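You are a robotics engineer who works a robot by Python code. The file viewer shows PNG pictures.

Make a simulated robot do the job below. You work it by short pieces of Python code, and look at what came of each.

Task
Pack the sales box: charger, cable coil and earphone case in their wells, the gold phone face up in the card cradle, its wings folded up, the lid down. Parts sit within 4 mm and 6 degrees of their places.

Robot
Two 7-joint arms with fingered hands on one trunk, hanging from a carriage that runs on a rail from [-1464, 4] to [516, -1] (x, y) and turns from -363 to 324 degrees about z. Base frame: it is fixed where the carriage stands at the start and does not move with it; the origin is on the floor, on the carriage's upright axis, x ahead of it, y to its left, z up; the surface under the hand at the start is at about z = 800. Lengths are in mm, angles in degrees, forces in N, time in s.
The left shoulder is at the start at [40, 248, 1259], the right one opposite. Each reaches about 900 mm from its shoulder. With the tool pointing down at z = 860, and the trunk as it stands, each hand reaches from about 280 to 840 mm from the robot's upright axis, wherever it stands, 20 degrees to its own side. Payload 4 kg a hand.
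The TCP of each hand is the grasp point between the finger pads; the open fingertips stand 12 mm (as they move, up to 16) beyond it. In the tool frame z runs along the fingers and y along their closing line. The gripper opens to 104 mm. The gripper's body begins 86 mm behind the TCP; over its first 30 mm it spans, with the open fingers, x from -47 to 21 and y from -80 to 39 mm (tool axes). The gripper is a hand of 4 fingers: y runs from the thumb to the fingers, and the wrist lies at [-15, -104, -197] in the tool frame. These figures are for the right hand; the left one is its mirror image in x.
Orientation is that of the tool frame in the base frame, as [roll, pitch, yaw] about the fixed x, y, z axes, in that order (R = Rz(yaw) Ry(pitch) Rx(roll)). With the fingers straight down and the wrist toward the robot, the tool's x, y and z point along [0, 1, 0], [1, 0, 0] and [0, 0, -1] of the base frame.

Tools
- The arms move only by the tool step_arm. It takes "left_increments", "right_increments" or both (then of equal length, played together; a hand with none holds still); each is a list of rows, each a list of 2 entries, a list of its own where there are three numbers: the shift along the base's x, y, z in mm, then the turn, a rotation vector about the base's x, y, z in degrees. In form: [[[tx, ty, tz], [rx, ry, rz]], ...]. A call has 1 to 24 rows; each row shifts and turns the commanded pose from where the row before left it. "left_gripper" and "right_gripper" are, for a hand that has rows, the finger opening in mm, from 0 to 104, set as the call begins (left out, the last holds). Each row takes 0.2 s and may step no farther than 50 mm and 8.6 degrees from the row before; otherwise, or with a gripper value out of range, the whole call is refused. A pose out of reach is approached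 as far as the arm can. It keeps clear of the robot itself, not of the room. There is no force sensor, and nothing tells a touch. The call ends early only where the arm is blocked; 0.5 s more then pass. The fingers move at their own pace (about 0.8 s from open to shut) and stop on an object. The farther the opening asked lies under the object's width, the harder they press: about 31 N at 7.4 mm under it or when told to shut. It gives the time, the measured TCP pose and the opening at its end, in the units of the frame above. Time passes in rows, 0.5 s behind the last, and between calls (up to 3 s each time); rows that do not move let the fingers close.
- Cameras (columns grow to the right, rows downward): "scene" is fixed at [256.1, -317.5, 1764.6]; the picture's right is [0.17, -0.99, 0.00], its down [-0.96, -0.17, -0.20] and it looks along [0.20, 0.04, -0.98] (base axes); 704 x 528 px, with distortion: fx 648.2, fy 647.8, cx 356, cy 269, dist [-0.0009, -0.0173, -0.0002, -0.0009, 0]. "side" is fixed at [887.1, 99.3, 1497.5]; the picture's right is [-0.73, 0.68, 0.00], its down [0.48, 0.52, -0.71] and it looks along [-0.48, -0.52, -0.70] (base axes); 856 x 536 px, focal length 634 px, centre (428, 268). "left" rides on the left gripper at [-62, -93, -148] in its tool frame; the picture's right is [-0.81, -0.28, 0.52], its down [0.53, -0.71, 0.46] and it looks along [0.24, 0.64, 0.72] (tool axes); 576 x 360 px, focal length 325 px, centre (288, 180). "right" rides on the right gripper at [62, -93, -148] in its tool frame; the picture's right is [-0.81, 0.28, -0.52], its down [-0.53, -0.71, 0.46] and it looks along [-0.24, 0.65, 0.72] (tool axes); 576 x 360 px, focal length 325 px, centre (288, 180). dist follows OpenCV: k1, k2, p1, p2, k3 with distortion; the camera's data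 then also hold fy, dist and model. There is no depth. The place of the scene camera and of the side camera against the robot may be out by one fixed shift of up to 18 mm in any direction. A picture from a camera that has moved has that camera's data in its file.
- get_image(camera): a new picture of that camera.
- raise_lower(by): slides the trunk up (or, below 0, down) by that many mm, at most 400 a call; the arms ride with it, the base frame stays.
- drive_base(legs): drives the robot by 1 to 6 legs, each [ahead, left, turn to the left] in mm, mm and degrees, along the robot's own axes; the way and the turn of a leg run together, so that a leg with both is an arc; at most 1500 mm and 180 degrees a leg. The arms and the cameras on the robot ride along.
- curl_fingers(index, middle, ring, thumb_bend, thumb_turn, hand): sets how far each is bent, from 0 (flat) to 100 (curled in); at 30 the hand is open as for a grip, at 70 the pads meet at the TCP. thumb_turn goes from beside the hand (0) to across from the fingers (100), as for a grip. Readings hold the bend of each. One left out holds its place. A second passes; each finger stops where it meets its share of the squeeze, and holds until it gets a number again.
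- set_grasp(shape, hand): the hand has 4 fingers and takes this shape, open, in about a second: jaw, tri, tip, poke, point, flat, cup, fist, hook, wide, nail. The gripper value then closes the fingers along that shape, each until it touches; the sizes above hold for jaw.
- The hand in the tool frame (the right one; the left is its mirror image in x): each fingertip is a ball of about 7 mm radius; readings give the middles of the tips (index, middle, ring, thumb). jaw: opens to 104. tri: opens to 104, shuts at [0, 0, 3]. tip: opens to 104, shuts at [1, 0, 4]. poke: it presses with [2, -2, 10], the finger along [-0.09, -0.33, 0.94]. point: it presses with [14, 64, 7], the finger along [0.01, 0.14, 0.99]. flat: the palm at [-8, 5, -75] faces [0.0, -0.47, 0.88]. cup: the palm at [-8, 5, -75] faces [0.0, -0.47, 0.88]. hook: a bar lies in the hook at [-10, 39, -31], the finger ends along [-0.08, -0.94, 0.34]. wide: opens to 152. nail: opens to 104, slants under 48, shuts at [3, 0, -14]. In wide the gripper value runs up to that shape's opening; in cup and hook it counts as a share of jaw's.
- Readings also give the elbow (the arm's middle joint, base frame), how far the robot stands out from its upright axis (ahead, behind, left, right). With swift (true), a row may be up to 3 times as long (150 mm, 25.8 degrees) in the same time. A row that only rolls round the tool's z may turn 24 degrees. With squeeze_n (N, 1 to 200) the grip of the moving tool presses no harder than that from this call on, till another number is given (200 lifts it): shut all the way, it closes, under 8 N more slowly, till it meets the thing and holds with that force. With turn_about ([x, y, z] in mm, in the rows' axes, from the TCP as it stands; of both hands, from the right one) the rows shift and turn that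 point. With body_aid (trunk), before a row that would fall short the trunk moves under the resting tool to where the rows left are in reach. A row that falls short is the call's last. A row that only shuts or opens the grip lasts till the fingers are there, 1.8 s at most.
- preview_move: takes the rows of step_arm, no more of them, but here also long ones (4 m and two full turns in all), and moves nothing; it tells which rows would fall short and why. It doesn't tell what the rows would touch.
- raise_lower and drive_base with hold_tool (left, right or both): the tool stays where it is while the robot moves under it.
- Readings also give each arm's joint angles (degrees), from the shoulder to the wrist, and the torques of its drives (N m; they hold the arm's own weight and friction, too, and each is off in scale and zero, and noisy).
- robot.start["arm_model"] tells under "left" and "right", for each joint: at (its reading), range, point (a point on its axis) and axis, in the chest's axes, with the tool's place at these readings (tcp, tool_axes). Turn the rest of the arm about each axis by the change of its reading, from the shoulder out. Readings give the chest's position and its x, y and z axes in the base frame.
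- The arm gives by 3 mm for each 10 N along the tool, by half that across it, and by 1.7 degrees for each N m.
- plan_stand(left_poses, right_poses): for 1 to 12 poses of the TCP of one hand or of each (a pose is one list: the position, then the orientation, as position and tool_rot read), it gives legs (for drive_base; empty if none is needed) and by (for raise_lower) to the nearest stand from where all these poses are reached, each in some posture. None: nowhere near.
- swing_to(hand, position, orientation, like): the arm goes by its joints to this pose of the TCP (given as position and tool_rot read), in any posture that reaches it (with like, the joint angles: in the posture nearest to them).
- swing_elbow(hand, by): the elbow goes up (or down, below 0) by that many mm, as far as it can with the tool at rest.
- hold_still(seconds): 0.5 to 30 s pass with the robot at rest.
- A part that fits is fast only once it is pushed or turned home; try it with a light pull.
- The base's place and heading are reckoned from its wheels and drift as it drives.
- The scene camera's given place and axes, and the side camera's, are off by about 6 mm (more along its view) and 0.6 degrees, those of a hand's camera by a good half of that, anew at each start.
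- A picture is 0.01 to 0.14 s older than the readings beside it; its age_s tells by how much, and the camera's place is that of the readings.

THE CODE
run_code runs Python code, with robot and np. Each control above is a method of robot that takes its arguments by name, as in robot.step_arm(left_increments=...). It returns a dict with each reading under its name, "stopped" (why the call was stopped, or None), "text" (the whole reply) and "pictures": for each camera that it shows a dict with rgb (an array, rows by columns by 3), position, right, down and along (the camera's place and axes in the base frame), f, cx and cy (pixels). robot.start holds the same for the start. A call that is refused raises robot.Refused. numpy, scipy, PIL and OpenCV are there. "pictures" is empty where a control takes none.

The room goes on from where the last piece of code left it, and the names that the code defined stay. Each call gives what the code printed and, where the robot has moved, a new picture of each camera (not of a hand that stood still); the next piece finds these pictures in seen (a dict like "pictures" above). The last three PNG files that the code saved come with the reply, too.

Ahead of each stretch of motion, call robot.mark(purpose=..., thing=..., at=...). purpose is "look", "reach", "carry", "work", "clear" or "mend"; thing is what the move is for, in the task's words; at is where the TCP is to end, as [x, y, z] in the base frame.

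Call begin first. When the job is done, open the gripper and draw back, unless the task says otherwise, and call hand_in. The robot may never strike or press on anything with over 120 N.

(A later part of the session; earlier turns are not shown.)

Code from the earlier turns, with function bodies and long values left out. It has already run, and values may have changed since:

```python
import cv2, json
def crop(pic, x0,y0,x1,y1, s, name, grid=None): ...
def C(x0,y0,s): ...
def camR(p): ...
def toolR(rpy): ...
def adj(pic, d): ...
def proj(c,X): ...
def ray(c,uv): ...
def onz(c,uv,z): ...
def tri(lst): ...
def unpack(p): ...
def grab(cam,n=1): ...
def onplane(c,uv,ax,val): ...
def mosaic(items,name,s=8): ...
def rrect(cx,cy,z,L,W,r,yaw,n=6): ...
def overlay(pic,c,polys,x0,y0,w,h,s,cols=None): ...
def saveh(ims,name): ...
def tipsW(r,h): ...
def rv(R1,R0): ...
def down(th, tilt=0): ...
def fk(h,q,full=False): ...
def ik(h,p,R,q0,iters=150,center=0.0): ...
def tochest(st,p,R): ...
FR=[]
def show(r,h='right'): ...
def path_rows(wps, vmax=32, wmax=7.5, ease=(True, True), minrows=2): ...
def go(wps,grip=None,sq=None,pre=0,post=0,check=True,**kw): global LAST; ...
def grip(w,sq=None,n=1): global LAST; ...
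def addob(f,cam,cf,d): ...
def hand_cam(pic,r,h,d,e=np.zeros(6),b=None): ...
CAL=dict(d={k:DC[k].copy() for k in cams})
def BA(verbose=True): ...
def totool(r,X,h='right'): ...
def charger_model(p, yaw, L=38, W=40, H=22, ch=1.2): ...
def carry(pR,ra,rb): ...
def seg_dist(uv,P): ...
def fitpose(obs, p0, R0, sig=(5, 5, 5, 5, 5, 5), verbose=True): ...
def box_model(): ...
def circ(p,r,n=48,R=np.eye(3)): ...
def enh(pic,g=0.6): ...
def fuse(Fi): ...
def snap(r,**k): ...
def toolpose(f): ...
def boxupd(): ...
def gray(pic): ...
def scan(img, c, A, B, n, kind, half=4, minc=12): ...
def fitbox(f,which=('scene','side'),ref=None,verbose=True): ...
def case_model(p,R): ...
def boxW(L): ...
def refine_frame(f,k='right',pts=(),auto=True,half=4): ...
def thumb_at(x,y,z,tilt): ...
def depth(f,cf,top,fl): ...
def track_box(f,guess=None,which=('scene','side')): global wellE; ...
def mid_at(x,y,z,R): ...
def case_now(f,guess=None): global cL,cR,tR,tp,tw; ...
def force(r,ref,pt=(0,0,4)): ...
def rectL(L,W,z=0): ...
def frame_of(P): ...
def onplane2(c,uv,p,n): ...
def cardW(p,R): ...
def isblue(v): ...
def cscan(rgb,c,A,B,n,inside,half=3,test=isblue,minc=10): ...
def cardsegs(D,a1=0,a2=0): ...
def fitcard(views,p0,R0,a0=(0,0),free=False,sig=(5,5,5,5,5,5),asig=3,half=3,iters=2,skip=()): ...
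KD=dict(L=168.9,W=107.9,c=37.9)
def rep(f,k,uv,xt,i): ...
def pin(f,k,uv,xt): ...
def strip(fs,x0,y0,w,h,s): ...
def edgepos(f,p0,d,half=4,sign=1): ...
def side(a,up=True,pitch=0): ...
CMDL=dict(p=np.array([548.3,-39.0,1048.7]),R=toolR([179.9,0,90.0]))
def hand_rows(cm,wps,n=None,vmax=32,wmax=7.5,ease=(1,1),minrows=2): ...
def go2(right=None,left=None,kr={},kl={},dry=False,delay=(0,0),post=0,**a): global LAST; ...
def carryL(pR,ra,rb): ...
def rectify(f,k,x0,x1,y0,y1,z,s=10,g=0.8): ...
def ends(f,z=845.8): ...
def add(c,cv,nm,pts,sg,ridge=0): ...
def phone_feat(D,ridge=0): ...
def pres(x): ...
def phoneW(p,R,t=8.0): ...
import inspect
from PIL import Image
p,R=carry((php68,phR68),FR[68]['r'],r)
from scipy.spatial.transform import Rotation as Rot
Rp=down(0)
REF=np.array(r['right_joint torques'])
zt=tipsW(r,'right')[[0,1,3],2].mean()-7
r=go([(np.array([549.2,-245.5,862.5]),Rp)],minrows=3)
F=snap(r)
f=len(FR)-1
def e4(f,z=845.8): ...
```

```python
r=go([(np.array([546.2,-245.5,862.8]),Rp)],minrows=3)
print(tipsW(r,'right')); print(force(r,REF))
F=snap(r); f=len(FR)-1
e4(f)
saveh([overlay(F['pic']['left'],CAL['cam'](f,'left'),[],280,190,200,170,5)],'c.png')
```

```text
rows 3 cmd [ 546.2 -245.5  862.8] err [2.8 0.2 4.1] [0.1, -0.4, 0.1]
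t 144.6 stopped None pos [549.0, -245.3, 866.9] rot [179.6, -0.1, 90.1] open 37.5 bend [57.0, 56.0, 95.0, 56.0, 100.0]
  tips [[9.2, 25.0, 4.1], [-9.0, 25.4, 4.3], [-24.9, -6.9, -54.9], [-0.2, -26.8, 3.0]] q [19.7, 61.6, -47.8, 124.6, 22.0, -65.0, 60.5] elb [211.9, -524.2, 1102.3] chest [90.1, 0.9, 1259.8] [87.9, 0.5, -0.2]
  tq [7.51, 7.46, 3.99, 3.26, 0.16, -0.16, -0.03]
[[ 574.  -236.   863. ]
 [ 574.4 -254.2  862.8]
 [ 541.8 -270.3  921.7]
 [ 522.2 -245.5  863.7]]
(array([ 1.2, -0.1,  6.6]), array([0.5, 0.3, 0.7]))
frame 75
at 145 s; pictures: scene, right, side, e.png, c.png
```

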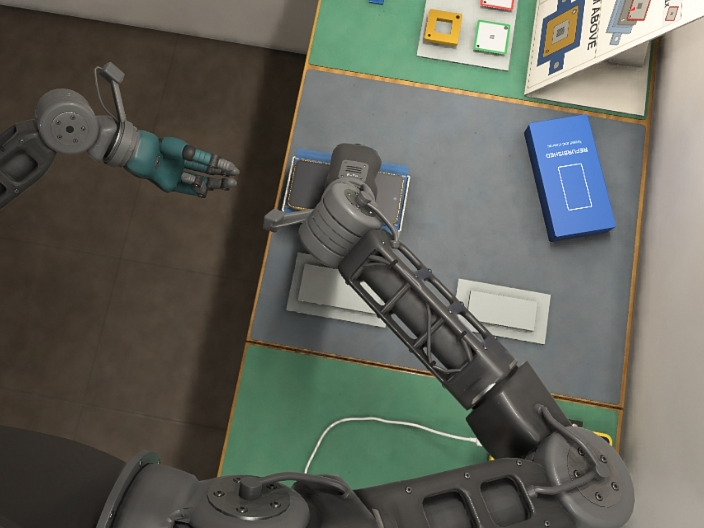

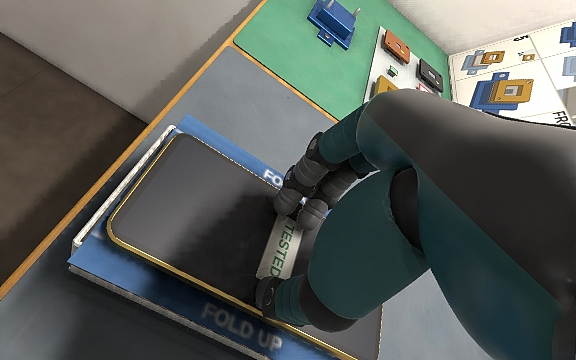

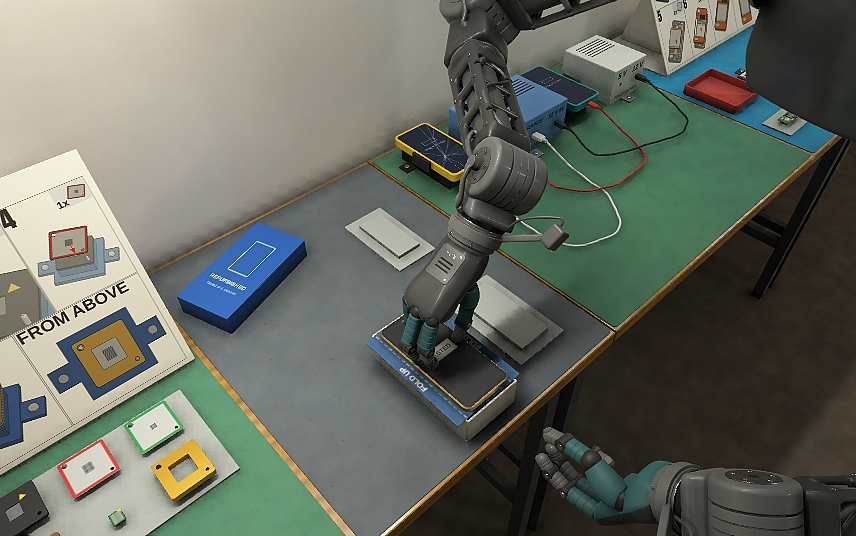

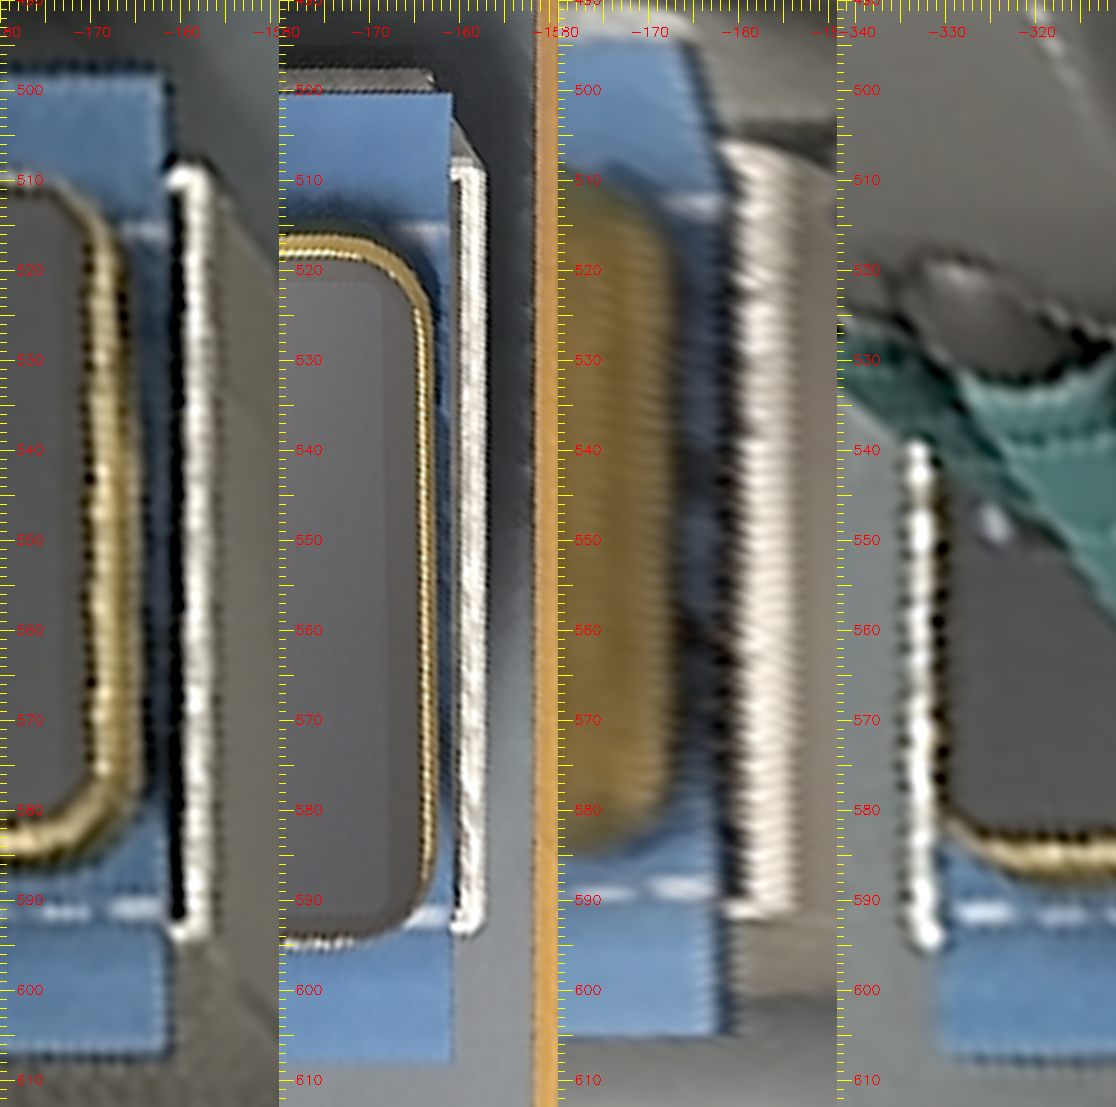

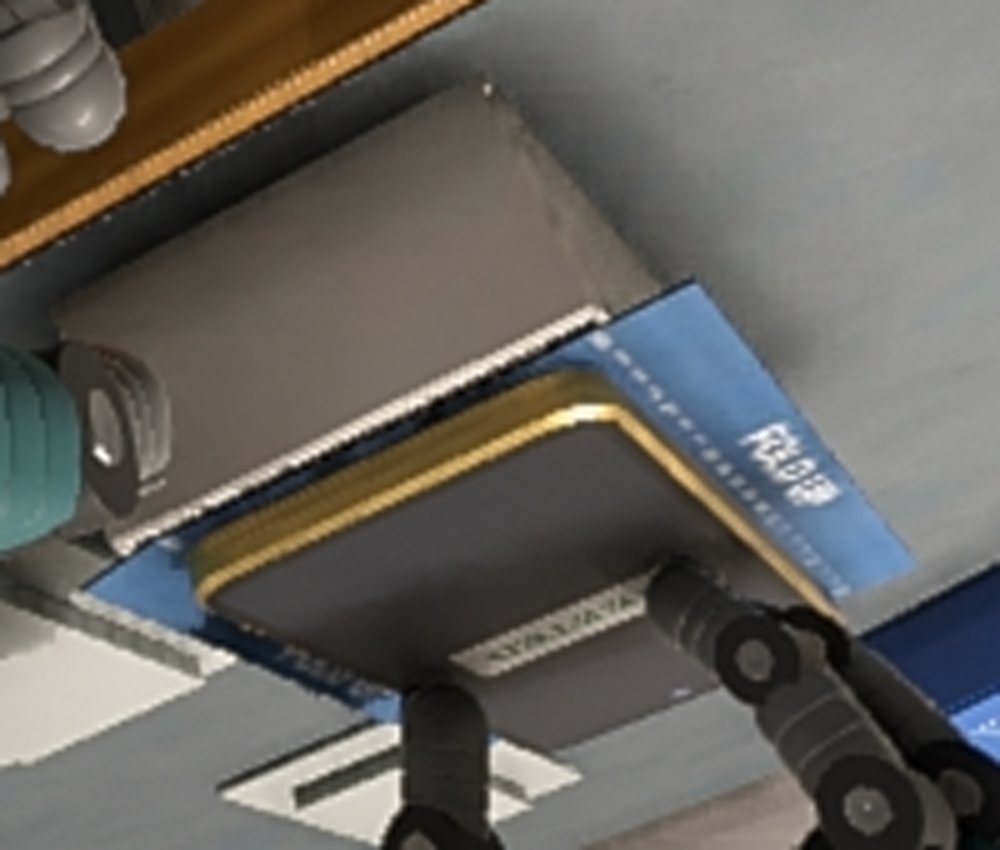

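```python
f=75; r=FR[f]['r']
PL=np.array(r['left_position']); RL=toolR(r['left_tool_rot'])
print(PL,RL.round(3)); print(tipsW(r,'left'))
def gridL(x):
    g=[]
    for z in range(-80,11,20): g.append(np.array([[x,-40,z],[x,60,z]])@RL.T+PL)
    for y in range(-40,61,20): g.append(np.array([[x,y,-80],[x,y,0]])@RL.T+PL)
    return g
tips=[t[None] for t in tipsW(r,'left')]
a=overlay(FR[f]['pic']['side'],CAL['cam'](f,'side'),gridL(-9)+tips,510,400,160,135,6,cols=[(255,255,0)]*11+[(255,0,0)]*4)
g=[np.array([[-30,15,z],[40,15,z]])@RL.T+PL for z in range(-80,11,20)]
b=overlay(FR[f]['pic']['scene'],CAL['cam'](f,'scene'),g+tips,130,125,120,100,8,cols=[(255,255,0)]*5+[(255,0,0)]*4)
Image.fromarray(a).save('a.png');Image.fromarray(b).save('b.png')
Image.fromarray(cv2.resize(FR[f]['pic']['left']['rgb'],None,fx=2,fy=2,interpolation=cv2.INTER_CUBIC)).save('c.png')
```

```text
[552.3 -68.3 852.4] [[-1.  -0.  -0. ]
 [ 0.   0.1 -1. ]
 [ 0.  -1.  -0.1]]
[[560.5 -70.5 832.7]
 [542.  -70.8 832.9]
 [528.2 -12.4 864.2]
 [553.5 -72.5 872.2]]
at 145 s; pictures: a.png, b.png, c.png
```

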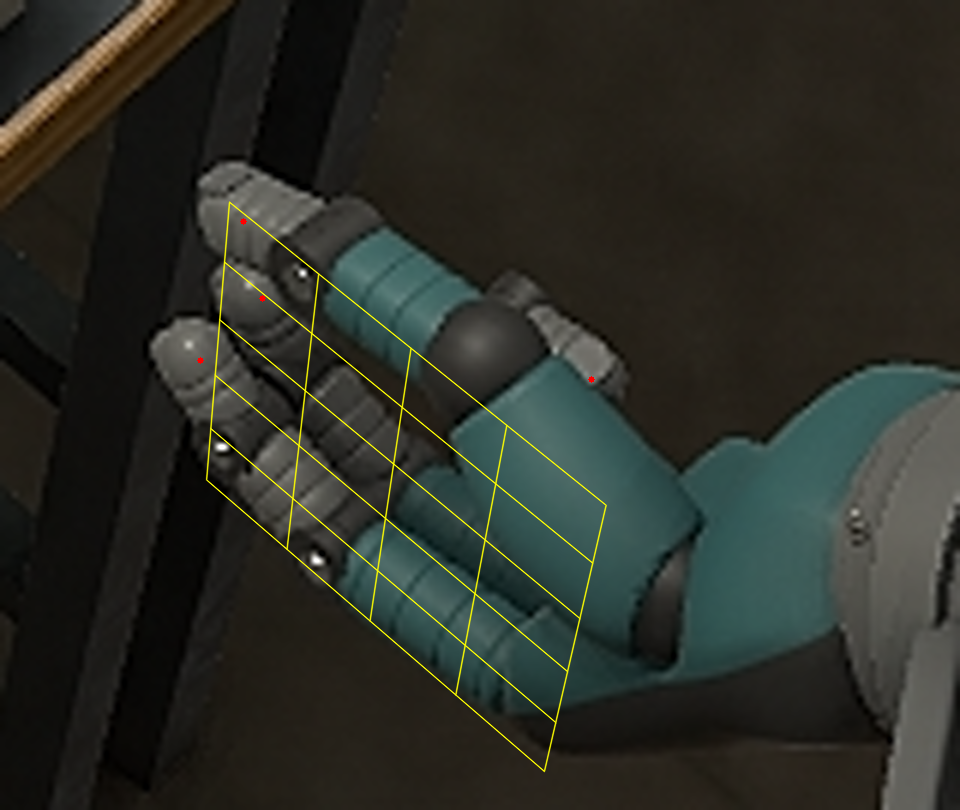

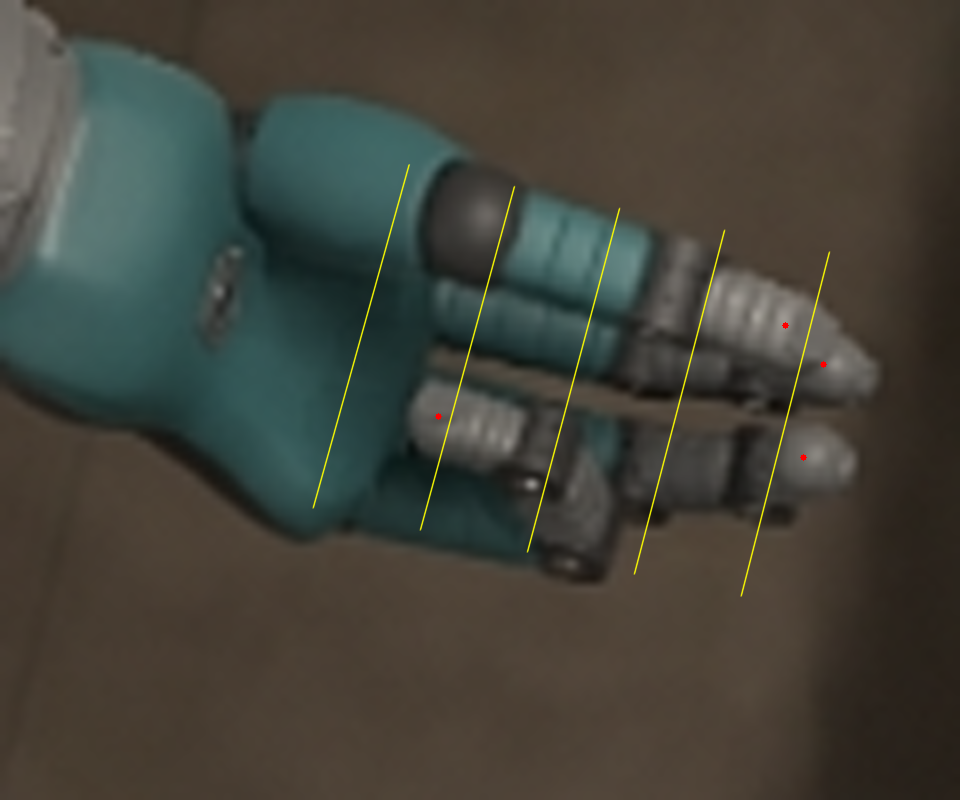

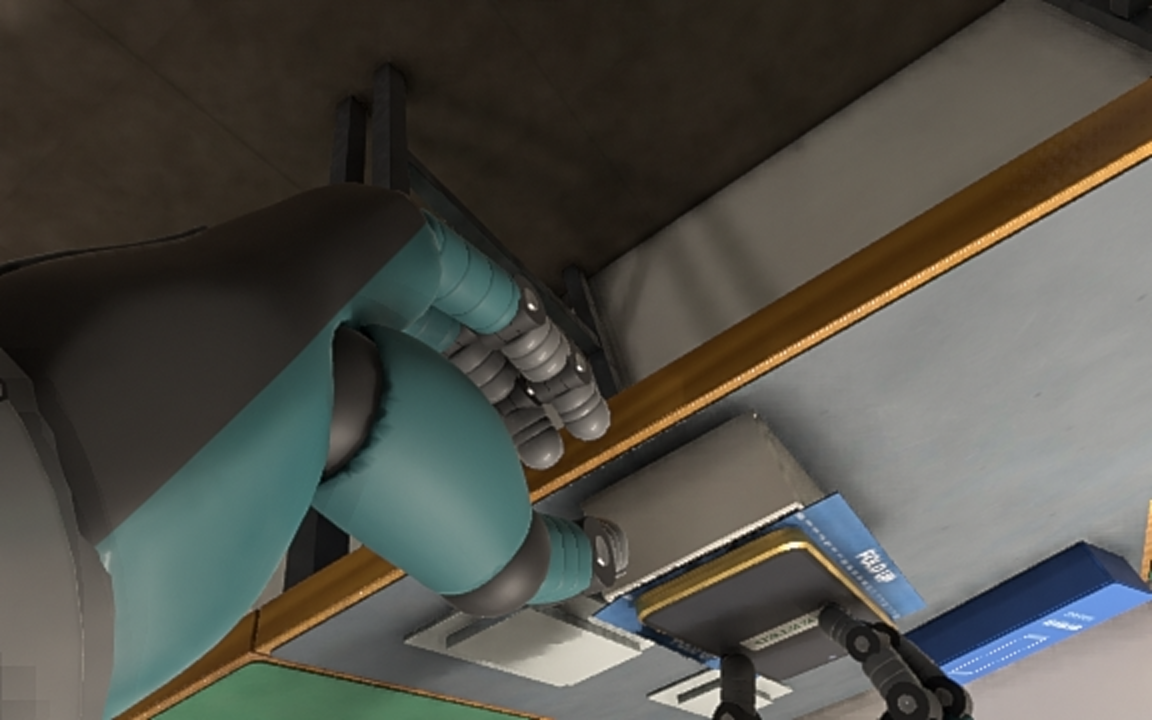

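```python
def tri2(obs):
    A=[];b=[]
    for (f,k,uv) in obs:
        c=CAL['cam'](f,k); d=ray(c,uv); d=np.array(d).ravel()[-3:]; d=d/np.linalg.norm(d); o=np.array(c['position'] if isinstance(c,dict) and 'position' in c else c['p'])
        M=np.eye(3)-np.outer(d,d); A.append(M); b.append(M@o)
    A=np.vstack(A); b=np.concatenate(b); X=np.linalg.lstsq(A,b,rcond=None)[0]
    return X,np.abs(A@X-b).max()
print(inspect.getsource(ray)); c=CAL['cam'](75,'side'); print(type(c), c.keys() if isinstance(c,dict) else c)
T=tipsW(FR[75]['r'],'left')
for i,(a,b) in enumerate([((540.5,458.3),(235.6,171.3)),((550.5,448.3),(232.75,182.5))]):
    X,e=tri2([(75,'side',a),(75,'scene',b)]); print(X,e,X-T[i])
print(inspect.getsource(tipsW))
```

```text
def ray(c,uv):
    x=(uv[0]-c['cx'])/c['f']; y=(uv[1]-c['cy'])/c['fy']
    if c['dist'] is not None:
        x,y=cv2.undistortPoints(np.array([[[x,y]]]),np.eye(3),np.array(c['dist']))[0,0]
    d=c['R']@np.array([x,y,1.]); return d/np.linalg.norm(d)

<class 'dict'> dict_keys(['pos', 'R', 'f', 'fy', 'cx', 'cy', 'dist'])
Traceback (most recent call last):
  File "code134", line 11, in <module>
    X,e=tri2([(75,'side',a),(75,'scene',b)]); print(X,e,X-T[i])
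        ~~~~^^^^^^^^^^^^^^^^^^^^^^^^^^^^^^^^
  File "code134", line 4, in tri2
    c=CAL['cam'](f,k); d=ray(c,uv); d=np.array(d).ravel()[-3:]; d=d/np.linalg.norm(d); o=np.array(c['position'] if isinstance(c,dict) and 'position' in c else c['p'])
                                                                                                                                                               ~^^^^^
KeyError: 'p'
at 145 s; pictures: none, as the robot has not moved
```

```python
def tri2(obs):
    A=[];b=[]
    for (f,k,uv) in obs:
        c=CAL['cam'](f,k); d=ray(c,uv); o=np.array(c['pos'])
        M=np.eye(3)-np.outer(d,d); A.append(M); b.append(M@o)
    A=np.vstack(A); b=np.concatenate(b); X=np.linalg.lstsq(A,b,rcond=None)[0]
    return X,np.abs(A@X-b).max()
T=np.mean([tipsW(FR[f]['r'],'left') for f in range(68,76)],0); print(T)
for i,(a,b,c) in enumerate([((540.5,458.3),(235.6,171.3),(295.5,210.5)),((550.5,448.3),(232.75,182.5),(271,224.5))]):
    X,e=tri2([(75,'side',a),(75,'scene',b)]); print(X,e,X-T[i])
    X,e=tri2([(75,'side',a),(75,'scene',b),(75,'left',c)]); print(X,e,X-T[i])
print(CAL['cam'](75,'left')['pos'],FR[75]['pic']['left']['position'],CAL['cam'](75,'right')['pos'],FR[75]['pic']['right']['position'])
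```

```text
[[560.5 -70.6 832.1]
 [541.9 -71.  832.3]
 [528.1 -12.5 863.6]
 [553.5 -72.6 871.6]]
[560.5 -74.5 831.6] 0.05356379478544682 [ 0.1 -3.8 -0.5]
[559.3 -74.2 831.9] 2.2036650913526614 [-1.1 -3.6 -0.2]
[542.5 -74.4 831.9] 0.33613692035629583 [ 0.6 -3.4 -0.4]
[541.2 -74.  832.2] 2.366233179562812 [-0.7 -3.  -0.1]
[619.   71.6 952.6] [619.4  70.6 950.6] [ 461.5 -185.2 1008.3] [ 455.3 -184.1 1014.3]
at 145 s; pictures: none, as the robot has not moved
```

```python
LOFF=np.array([0.3,-3.6,-0.45])
def Ltcp(ball,tip=(9.0,43.0,4.2)): return np.array(ball)-LOFF-CMDL['R']@np.array(tip)-np.array([0,0.5,1.5])
pL=Ltcp((605.3,-181,832)); print(pL)
robot.mark(purpose='reach',thing='wing of the card cradle',at=pL.round(1).tolist())
r=go2(right=[(np.array([548.0,-243.5,869.0]),Rp),(np.array([552.6,-232.5,868.5]),Rp),(np.array([550.6,-231.8,859.5]),Rp)],
      left=[(np.array([pL[0]-3,-118,pL[2]-1.5]),CMDL['R']),(pL,CMDL['R'])],kr=dict(vmax=6),kl=dict(vmax=26),left_gripper=72)
print(tipsW(r,'right')); print(force(r,REF)); print(tipsW(r,'left')+LOFF)
F=snap(r); f=len(FR)-1
e4(f)
saveh([overlay(F['pic']['side'],CAL['cam'](f,'side'),[t[None] for t in tipsW(r,'left')+LOFF],380,300,170,160,5)],'a.png')
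```

```text
[ 615.9 -176.9  873.7]
right rows 7 cmd [ 550.6 -231.8  859.5] err [ 4.1 -1.   6.7] [0.1, -0.5, 0.1]
t 146.6 stopped None pos [554.7, -232.8, 866.2] rot [179.5, -0.1, 90.1] open 36.2 bend [57.0, 56.0, 95.0, 56.0, 100.0]
  tips [[9.1, 24.2, 4.2], [-9.0, 25.4, 4.3], [-24.9, -6.9, -54.9], [-0.2, -26.8, 3.0]] q [20.7, 58.7, -48.3, 123.9, 20.9, -66.8, 60.2] elb [213.8, -513.0, 1089.2] chest [90.7, -0.2, 1259.1] [87.9, 0.5, -0.2]
  tq [4.9, 7.89, 2.75, 2.51, 0.33, -0.29, -0.09]
left rows 7 cmd [ 615.9 -176.9  873.7] err [-0.7  1.1  0.1] [-0.21, 0.1, 0.01]
t 146.6 stopped None pos [615.2, -175.8, 873.8] rot [-93.8, -2.6, 179.3] open 70.1 bend [42.0, 42.0, 95.0, 44.0, 99.0]
  tips [[-8.7, 42.7, 3.8], [8.7, 43.2, 3.8], [25.3, -6.9, -56.2], [0.1, -44.0, 2.3]] q [35.3, 2.3, -47.2, 68.0, 68.0, -63.2, 122.7] elb [333.3, 237.9, 1005.0] chest [90.7, -0.2, 1259.1] [87.9, 0.5, -0.2]
  tq [14.6, -3.24, 3.14, 8.03, 0.6, 0.25, -0.07]
[[ 578.9 -223.7  862.2]
 [ 580.2 -241.7  862.1]
 [ 547.4 -257.8  921. ]
 [ 527.9 -233.   863. ]]
(array([ 0.7, -0.3, 10.4]), array([0.5, 0.3, 0.7]))
[[ 622.2 -180.4  830.1]
 [ 604.8 -180.2  830.4]
 [ 591.4 -123.5  885.1]
 [ 617.3 -184.6  917.1]]
frame 76
at 147 s; pictures: scene, right, left, side, e.png, a.png
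```

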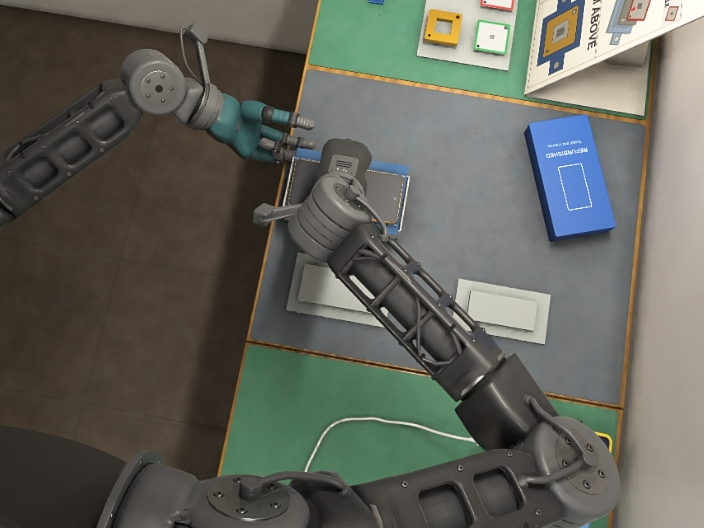

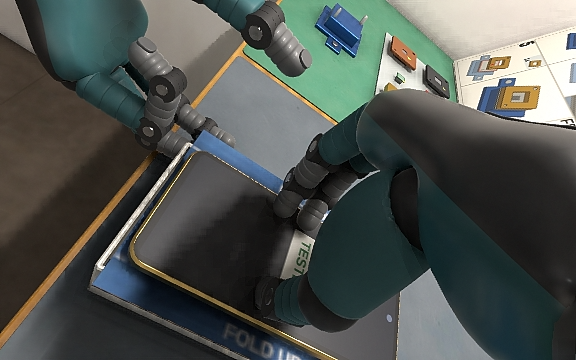

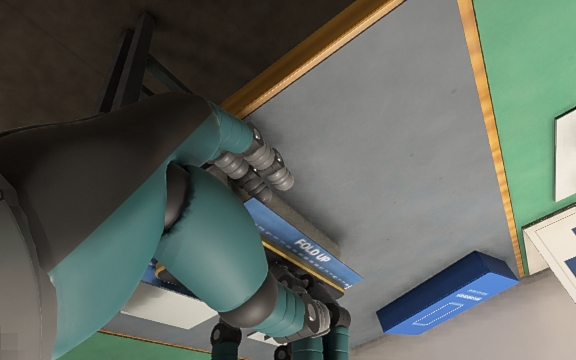

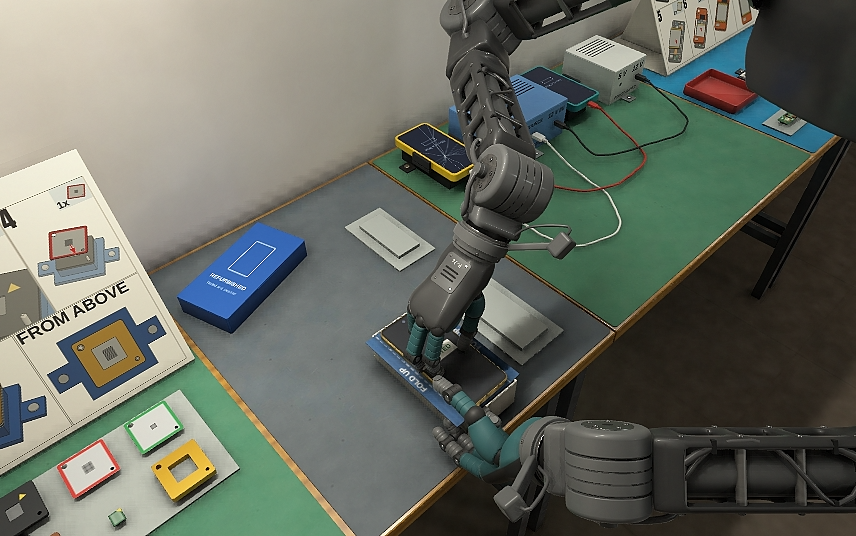

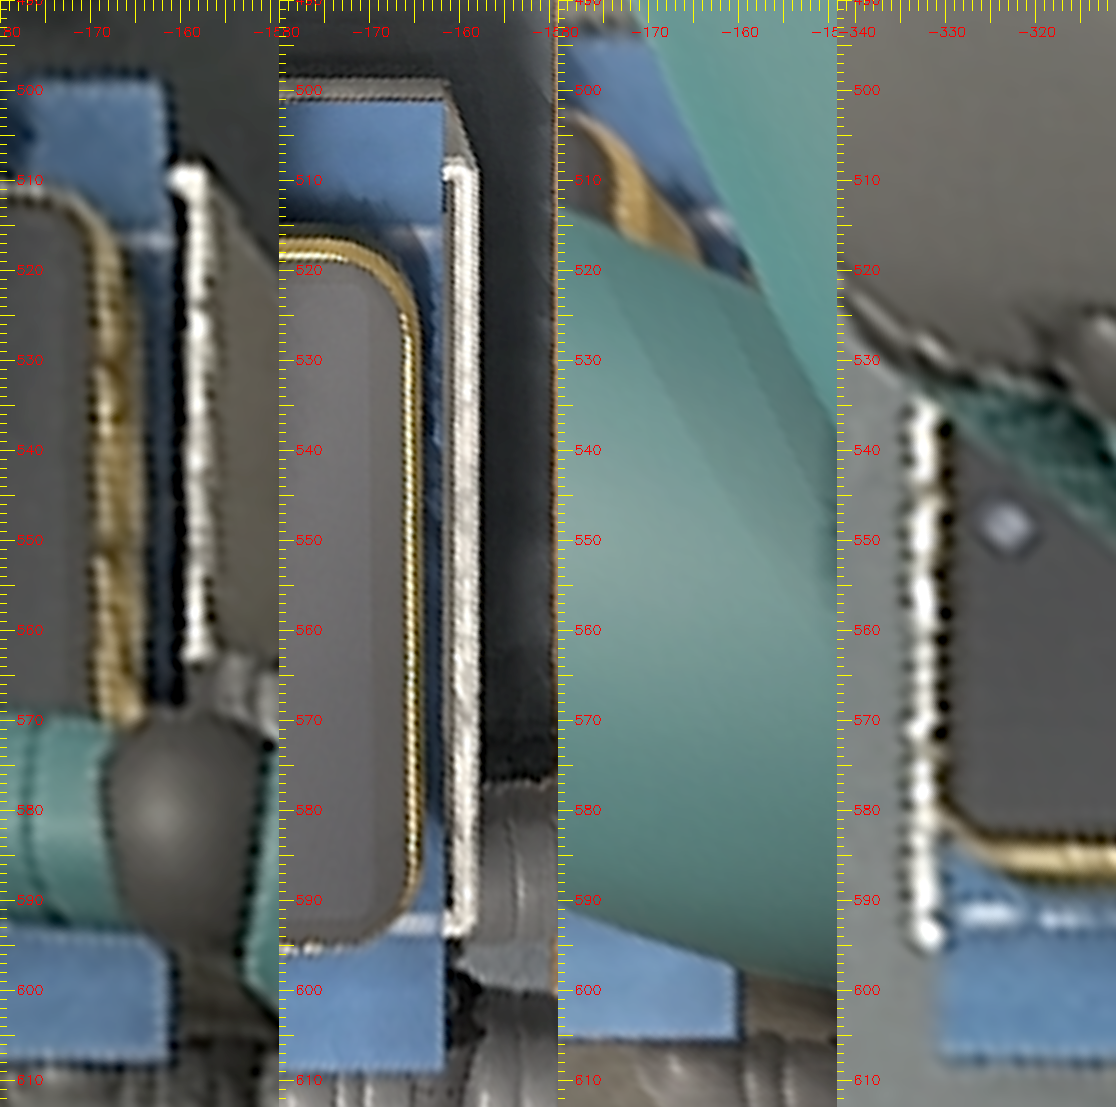

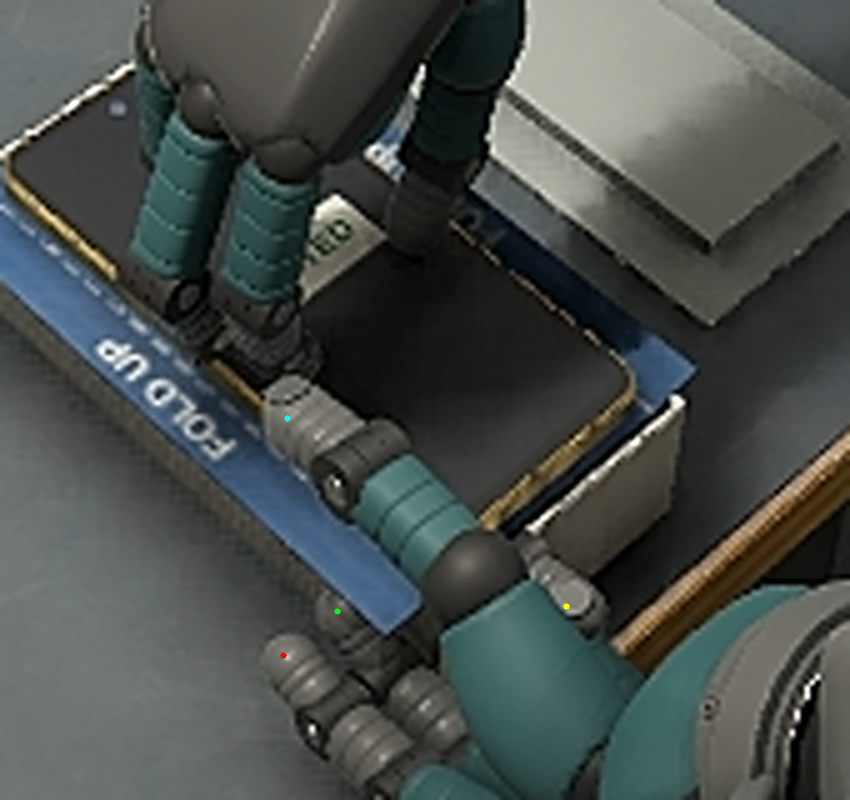

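```python
REFL=np.array(r['left_joint torques'])
p1=CMDL['p']+[-2.0,-0.5,25.0]
robot.mark(purpose='work',thing='wing of the card cradle',at=p1.round(1).tolist())
r=go2(left=[(CMDL['p']+[-1.6,-0.3,9],CMDL['R']),(p1,CMDL['R'])],kl=dict(vmax=5))
show(r); print(tipsW(r,'right')); print(force(r,REF)); print(tipsW(r,'left')+LOFF)
F=snap(r); f=len(FR)-1
e4(f)
saveh([overlay(F['pic']['side'],CAL['cam'](f,'side'),[t[None] for t in tipsW(r,'left')+LOFF],360,285,170,160,5)],'a.png')
saveh([overlay(F['pic']['right'],CAL['cam'](f,'right'),[],60,80,380,280,3)],'b.png')
```

```text
left rows 7 cmd [ 613.9 -177.4  898.7] err [0.3 1.3 0.3] [-0.32, -0.2, 0.02]
t 148.5 stopped None pos [614.2, -176.1, 899.0] rot [-93.7, -2.3, 179.3] open 69.9 bend [42.0, 45.0, 95.0, 43.0, 99.0]
  tips [[-8.7, 42.7, 3.8], [7.4, 39.7, 2.7], [25.3, -6.9, -56.2], [0.1, -44.0, 2.3]] q [35.8, 3.2, -46.9, 72.1, 67.1, -65.0, 126.2] elb [338.0, 245.0, 1010.6] chest [91.0, -0.1, 1259.1] [87.9, 0.5, -0.2]
  tq [15.22, -4.34, 3.26, 8.49, 1.24, 0.0, -0.05]
t 148.5 stopped None pos [554.8, -232.9, 866.3] rot [179.5, 0.0, 90.1] open 34.3 bend [56.0, 57.0, 95.0, 58.0, 100.0]
  tips [[9.8, 25.5, 4.2], [-8.1, 24.0, 4.3], [-24.9, -6.9, -54.9], [-0.2, -26.8, 3.0]] q [20.7, 58.7, -48.4, 123.9, 20.9, -67.0, 60.1] elb [213.8, -513.0, 1089.2] chest [91.0, -0.1, 1259.1] [87.9, 0.5, -0.2]
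  tq [5.37, 6.9, 2.72, 1.88, 0.22, -0.24, 0.01]
[[ 580.3 -223.1  862.3]
 [ 578.9 -241.   862.2]
 [ 547.5 -257.8  921.1]
 [ 528.  -233.1  863.1]]
(array([-1. , -0.6, 12. ]), array([0.5, 0.3, 0.7]))
[[ 621.5 -180.8  855.4]
 [ 605.5 -179.7  859.1]
 [ 590.3 -123.8  910.1]
 [ 616.1 -184.9  942.3]]
frame 77
at 148 s; pictures: scene, left, side, e.png, a.png, b.png
```

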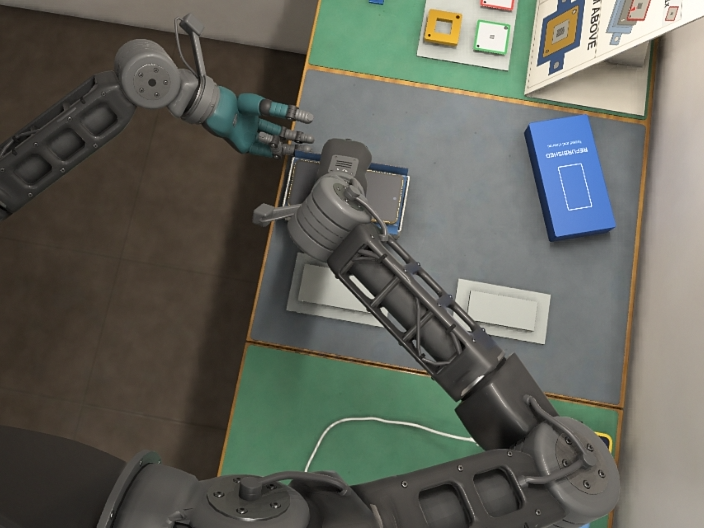

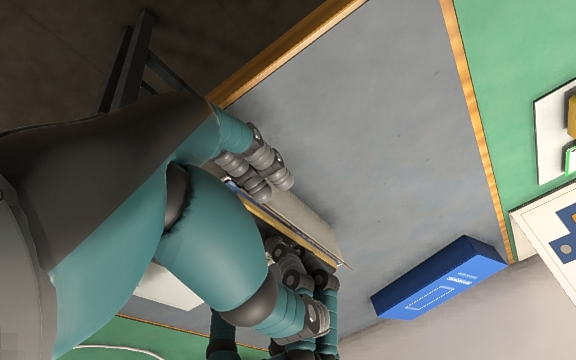

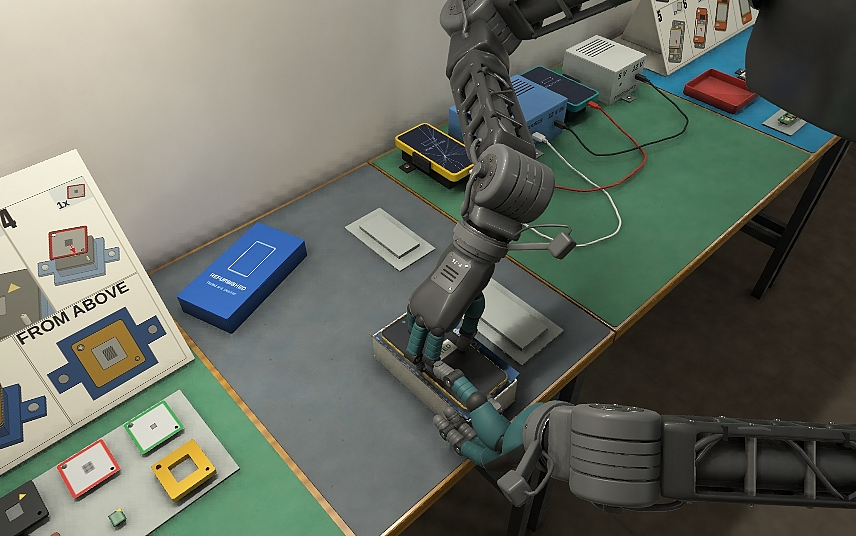

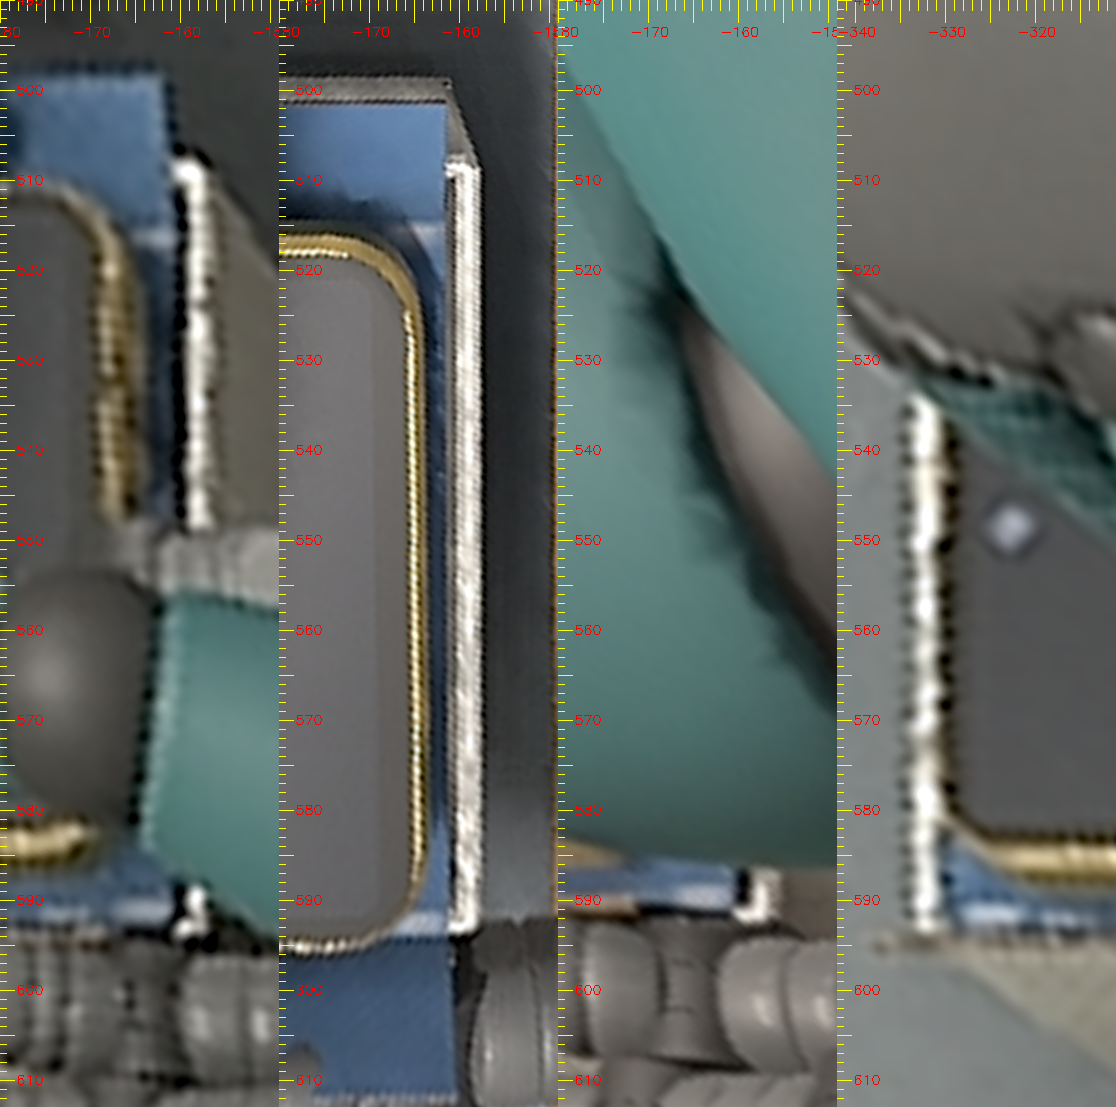

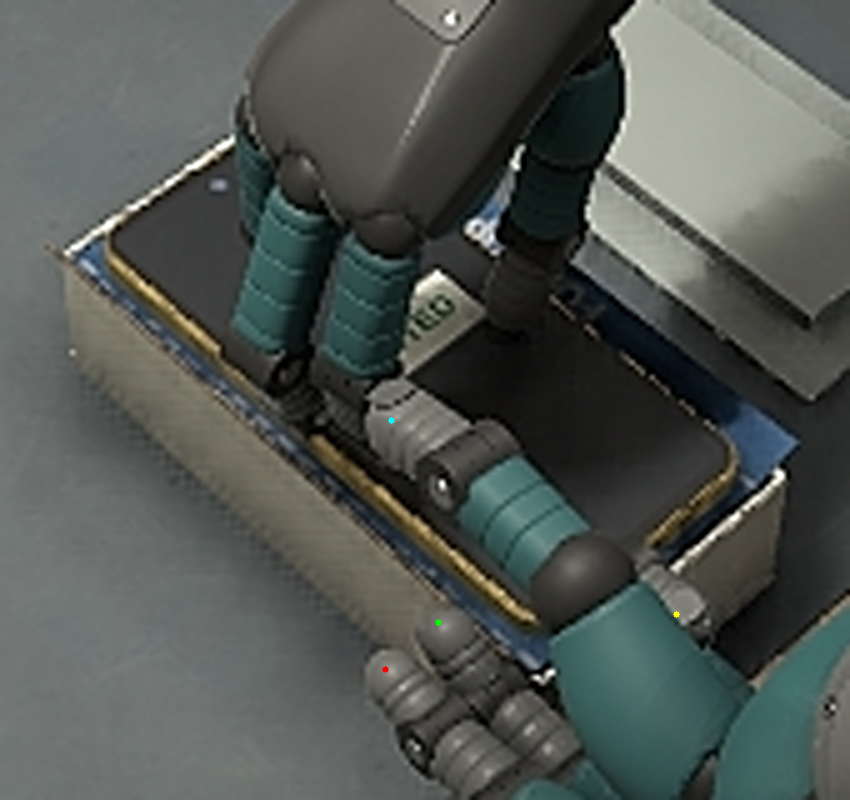

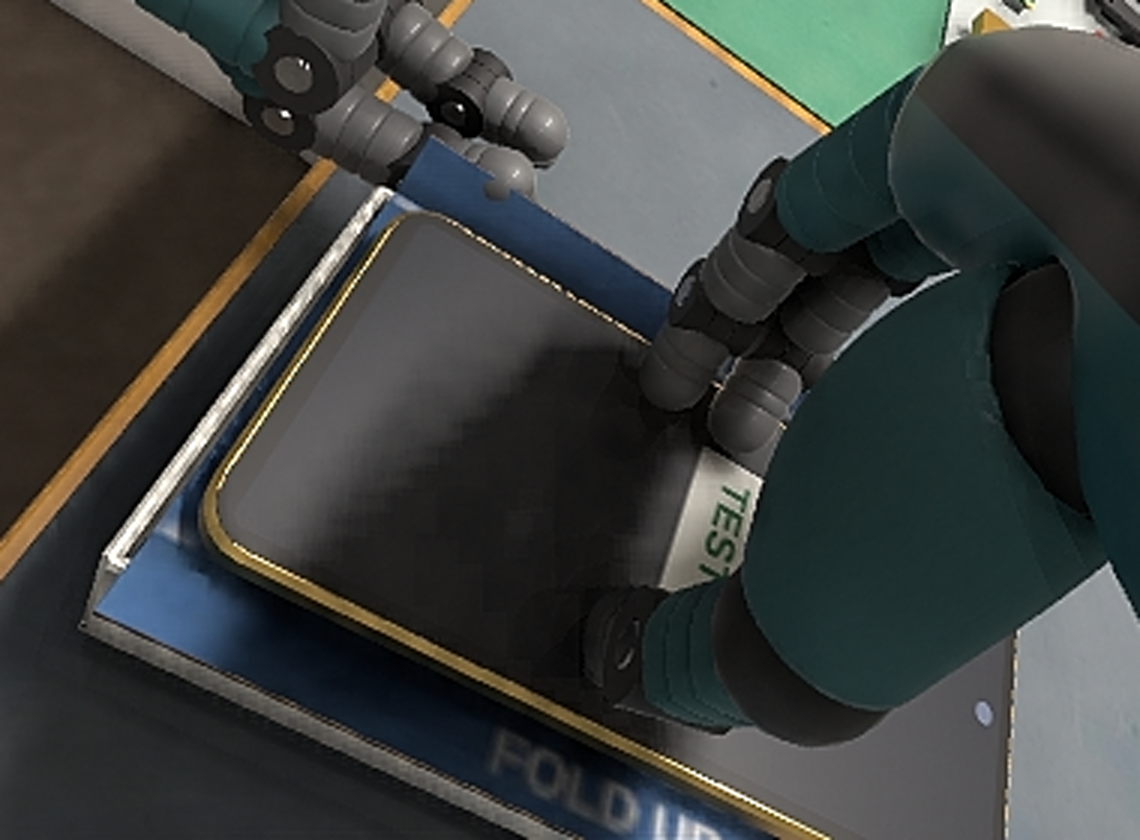

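```python
Ry=lambda a: Rot.from_euler('y',a,degrees=True).as_matrix()
Rz_=lambda a: Rot.from_euler('z',a,degrees=True).as_matrix()
tipL=np.array([8.7,42.0,3.5])
ball=CMDL['p']+CMDL['R']@tipL
RL2=Rz_(-11)@CMDL['R']
pL=ball+[-5.5,3.0,0]-RL2@tipL
pR=np.array([545.2,-231.8,854.0])
robot.mark(purpose='work',thing='wings of the card cradle',at=pR.tolist())
r=go2(right=[(pR,Ry(-4)@Rp)],left=[(pL,RL2)],kr=dict(vmax=2.0),kl=dict(vmax=4,wmax=3))
print(tipsW(r,'right')); print(force(r,REF)); print(tipsW(r,'left')+LOFF)
F=snap(r); f=len(FR)-1
e4(f)
saveh([overlay(F['pic']['side'],CAL['cam'](f,'side'),[t[None] for t in tipsW(r,'left')+LOFF],360,285,170,160,5)],'a.png')
saveh([overlay(F['pic']['right'],CAL['cam'](f,'right'),[],60,80,380,280,3)],'b.png')
```

```text
right rows 6 cmd [ 545.2 -231.8  854. ] err [ 6.9 -1.1  8.9] [0.1, -1.0, 0.3]
t 150.2 stopped None pos [552.1, -232.9, 862.9] rot [175.0, -0.1, 90.3] open 35.8 bend [55.0, 55.0, 95.0, 56.0, 100.0]
  tips [[9.0, 26.1, 4.2], [-8.3, 26.9, 3.3], [-24.9, -6.9, -54.9], [-1.6, -26.9, 3.3]] q [17.4, 59.9, -48.4, 125.5, 13.8, -63.8, 63.9] elb [207.0, -517.5, 1089.9] chest [91.2, -0.6, 1259.4] [87.9, 0.5, -0.2]
  tq [2.54, 8.32, 1.23, 1.62, 0.91, -0.62, -0.06]
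left rows 6 cmd [ 608.3 -176.4  898.7] err [-0.8 -0.   1. ] [-0.21, 0.04, 0.21]
t 150.2 stopped None pos [607.5, -176.4, 899.7] rot [-93.8, -2.5, 168.5] open 71.3 bend [42.0, 42.0, 95.0, 43.0, 99.0]
  tips [[-8.7, 42.7, 3.8], [9.1, 43.9, 3.7], [25.3, -6.9, -56.2], [0.1, -44.0, 2.3]] q [40.4, 0.4, -46.6, 63.1, 73.8, -72.3, 113.5] elb [361.3, 224.1, 1024.9] chest [91.2, -0.6, 1259.4] [87.9, 0.5, -0.2]
  tq [14.43, -3.16, 2.13, 7.32, 0.67, -0.31, -0.03]
[[ 578.4 -223.8  861. ]
 [ 579.2 -241.1  861.9]
 [ 540.6 -258.   916.9]
 [ 525.6 -234.6  857.3]]
(array([ 1.9, -0.2, 13.6]), array([0.6, 0.3, 0.7]))
[[ 614.3 -182.3  856.1]
 [ 596.9 -178.6  855.6]
 [ 594.6 -120.6  911. ]
 [ 608.5 -185.5  943. ]]
frame 78
at 150 s; pictures: scene, right, left, side, e.png, a.png, b.png
```

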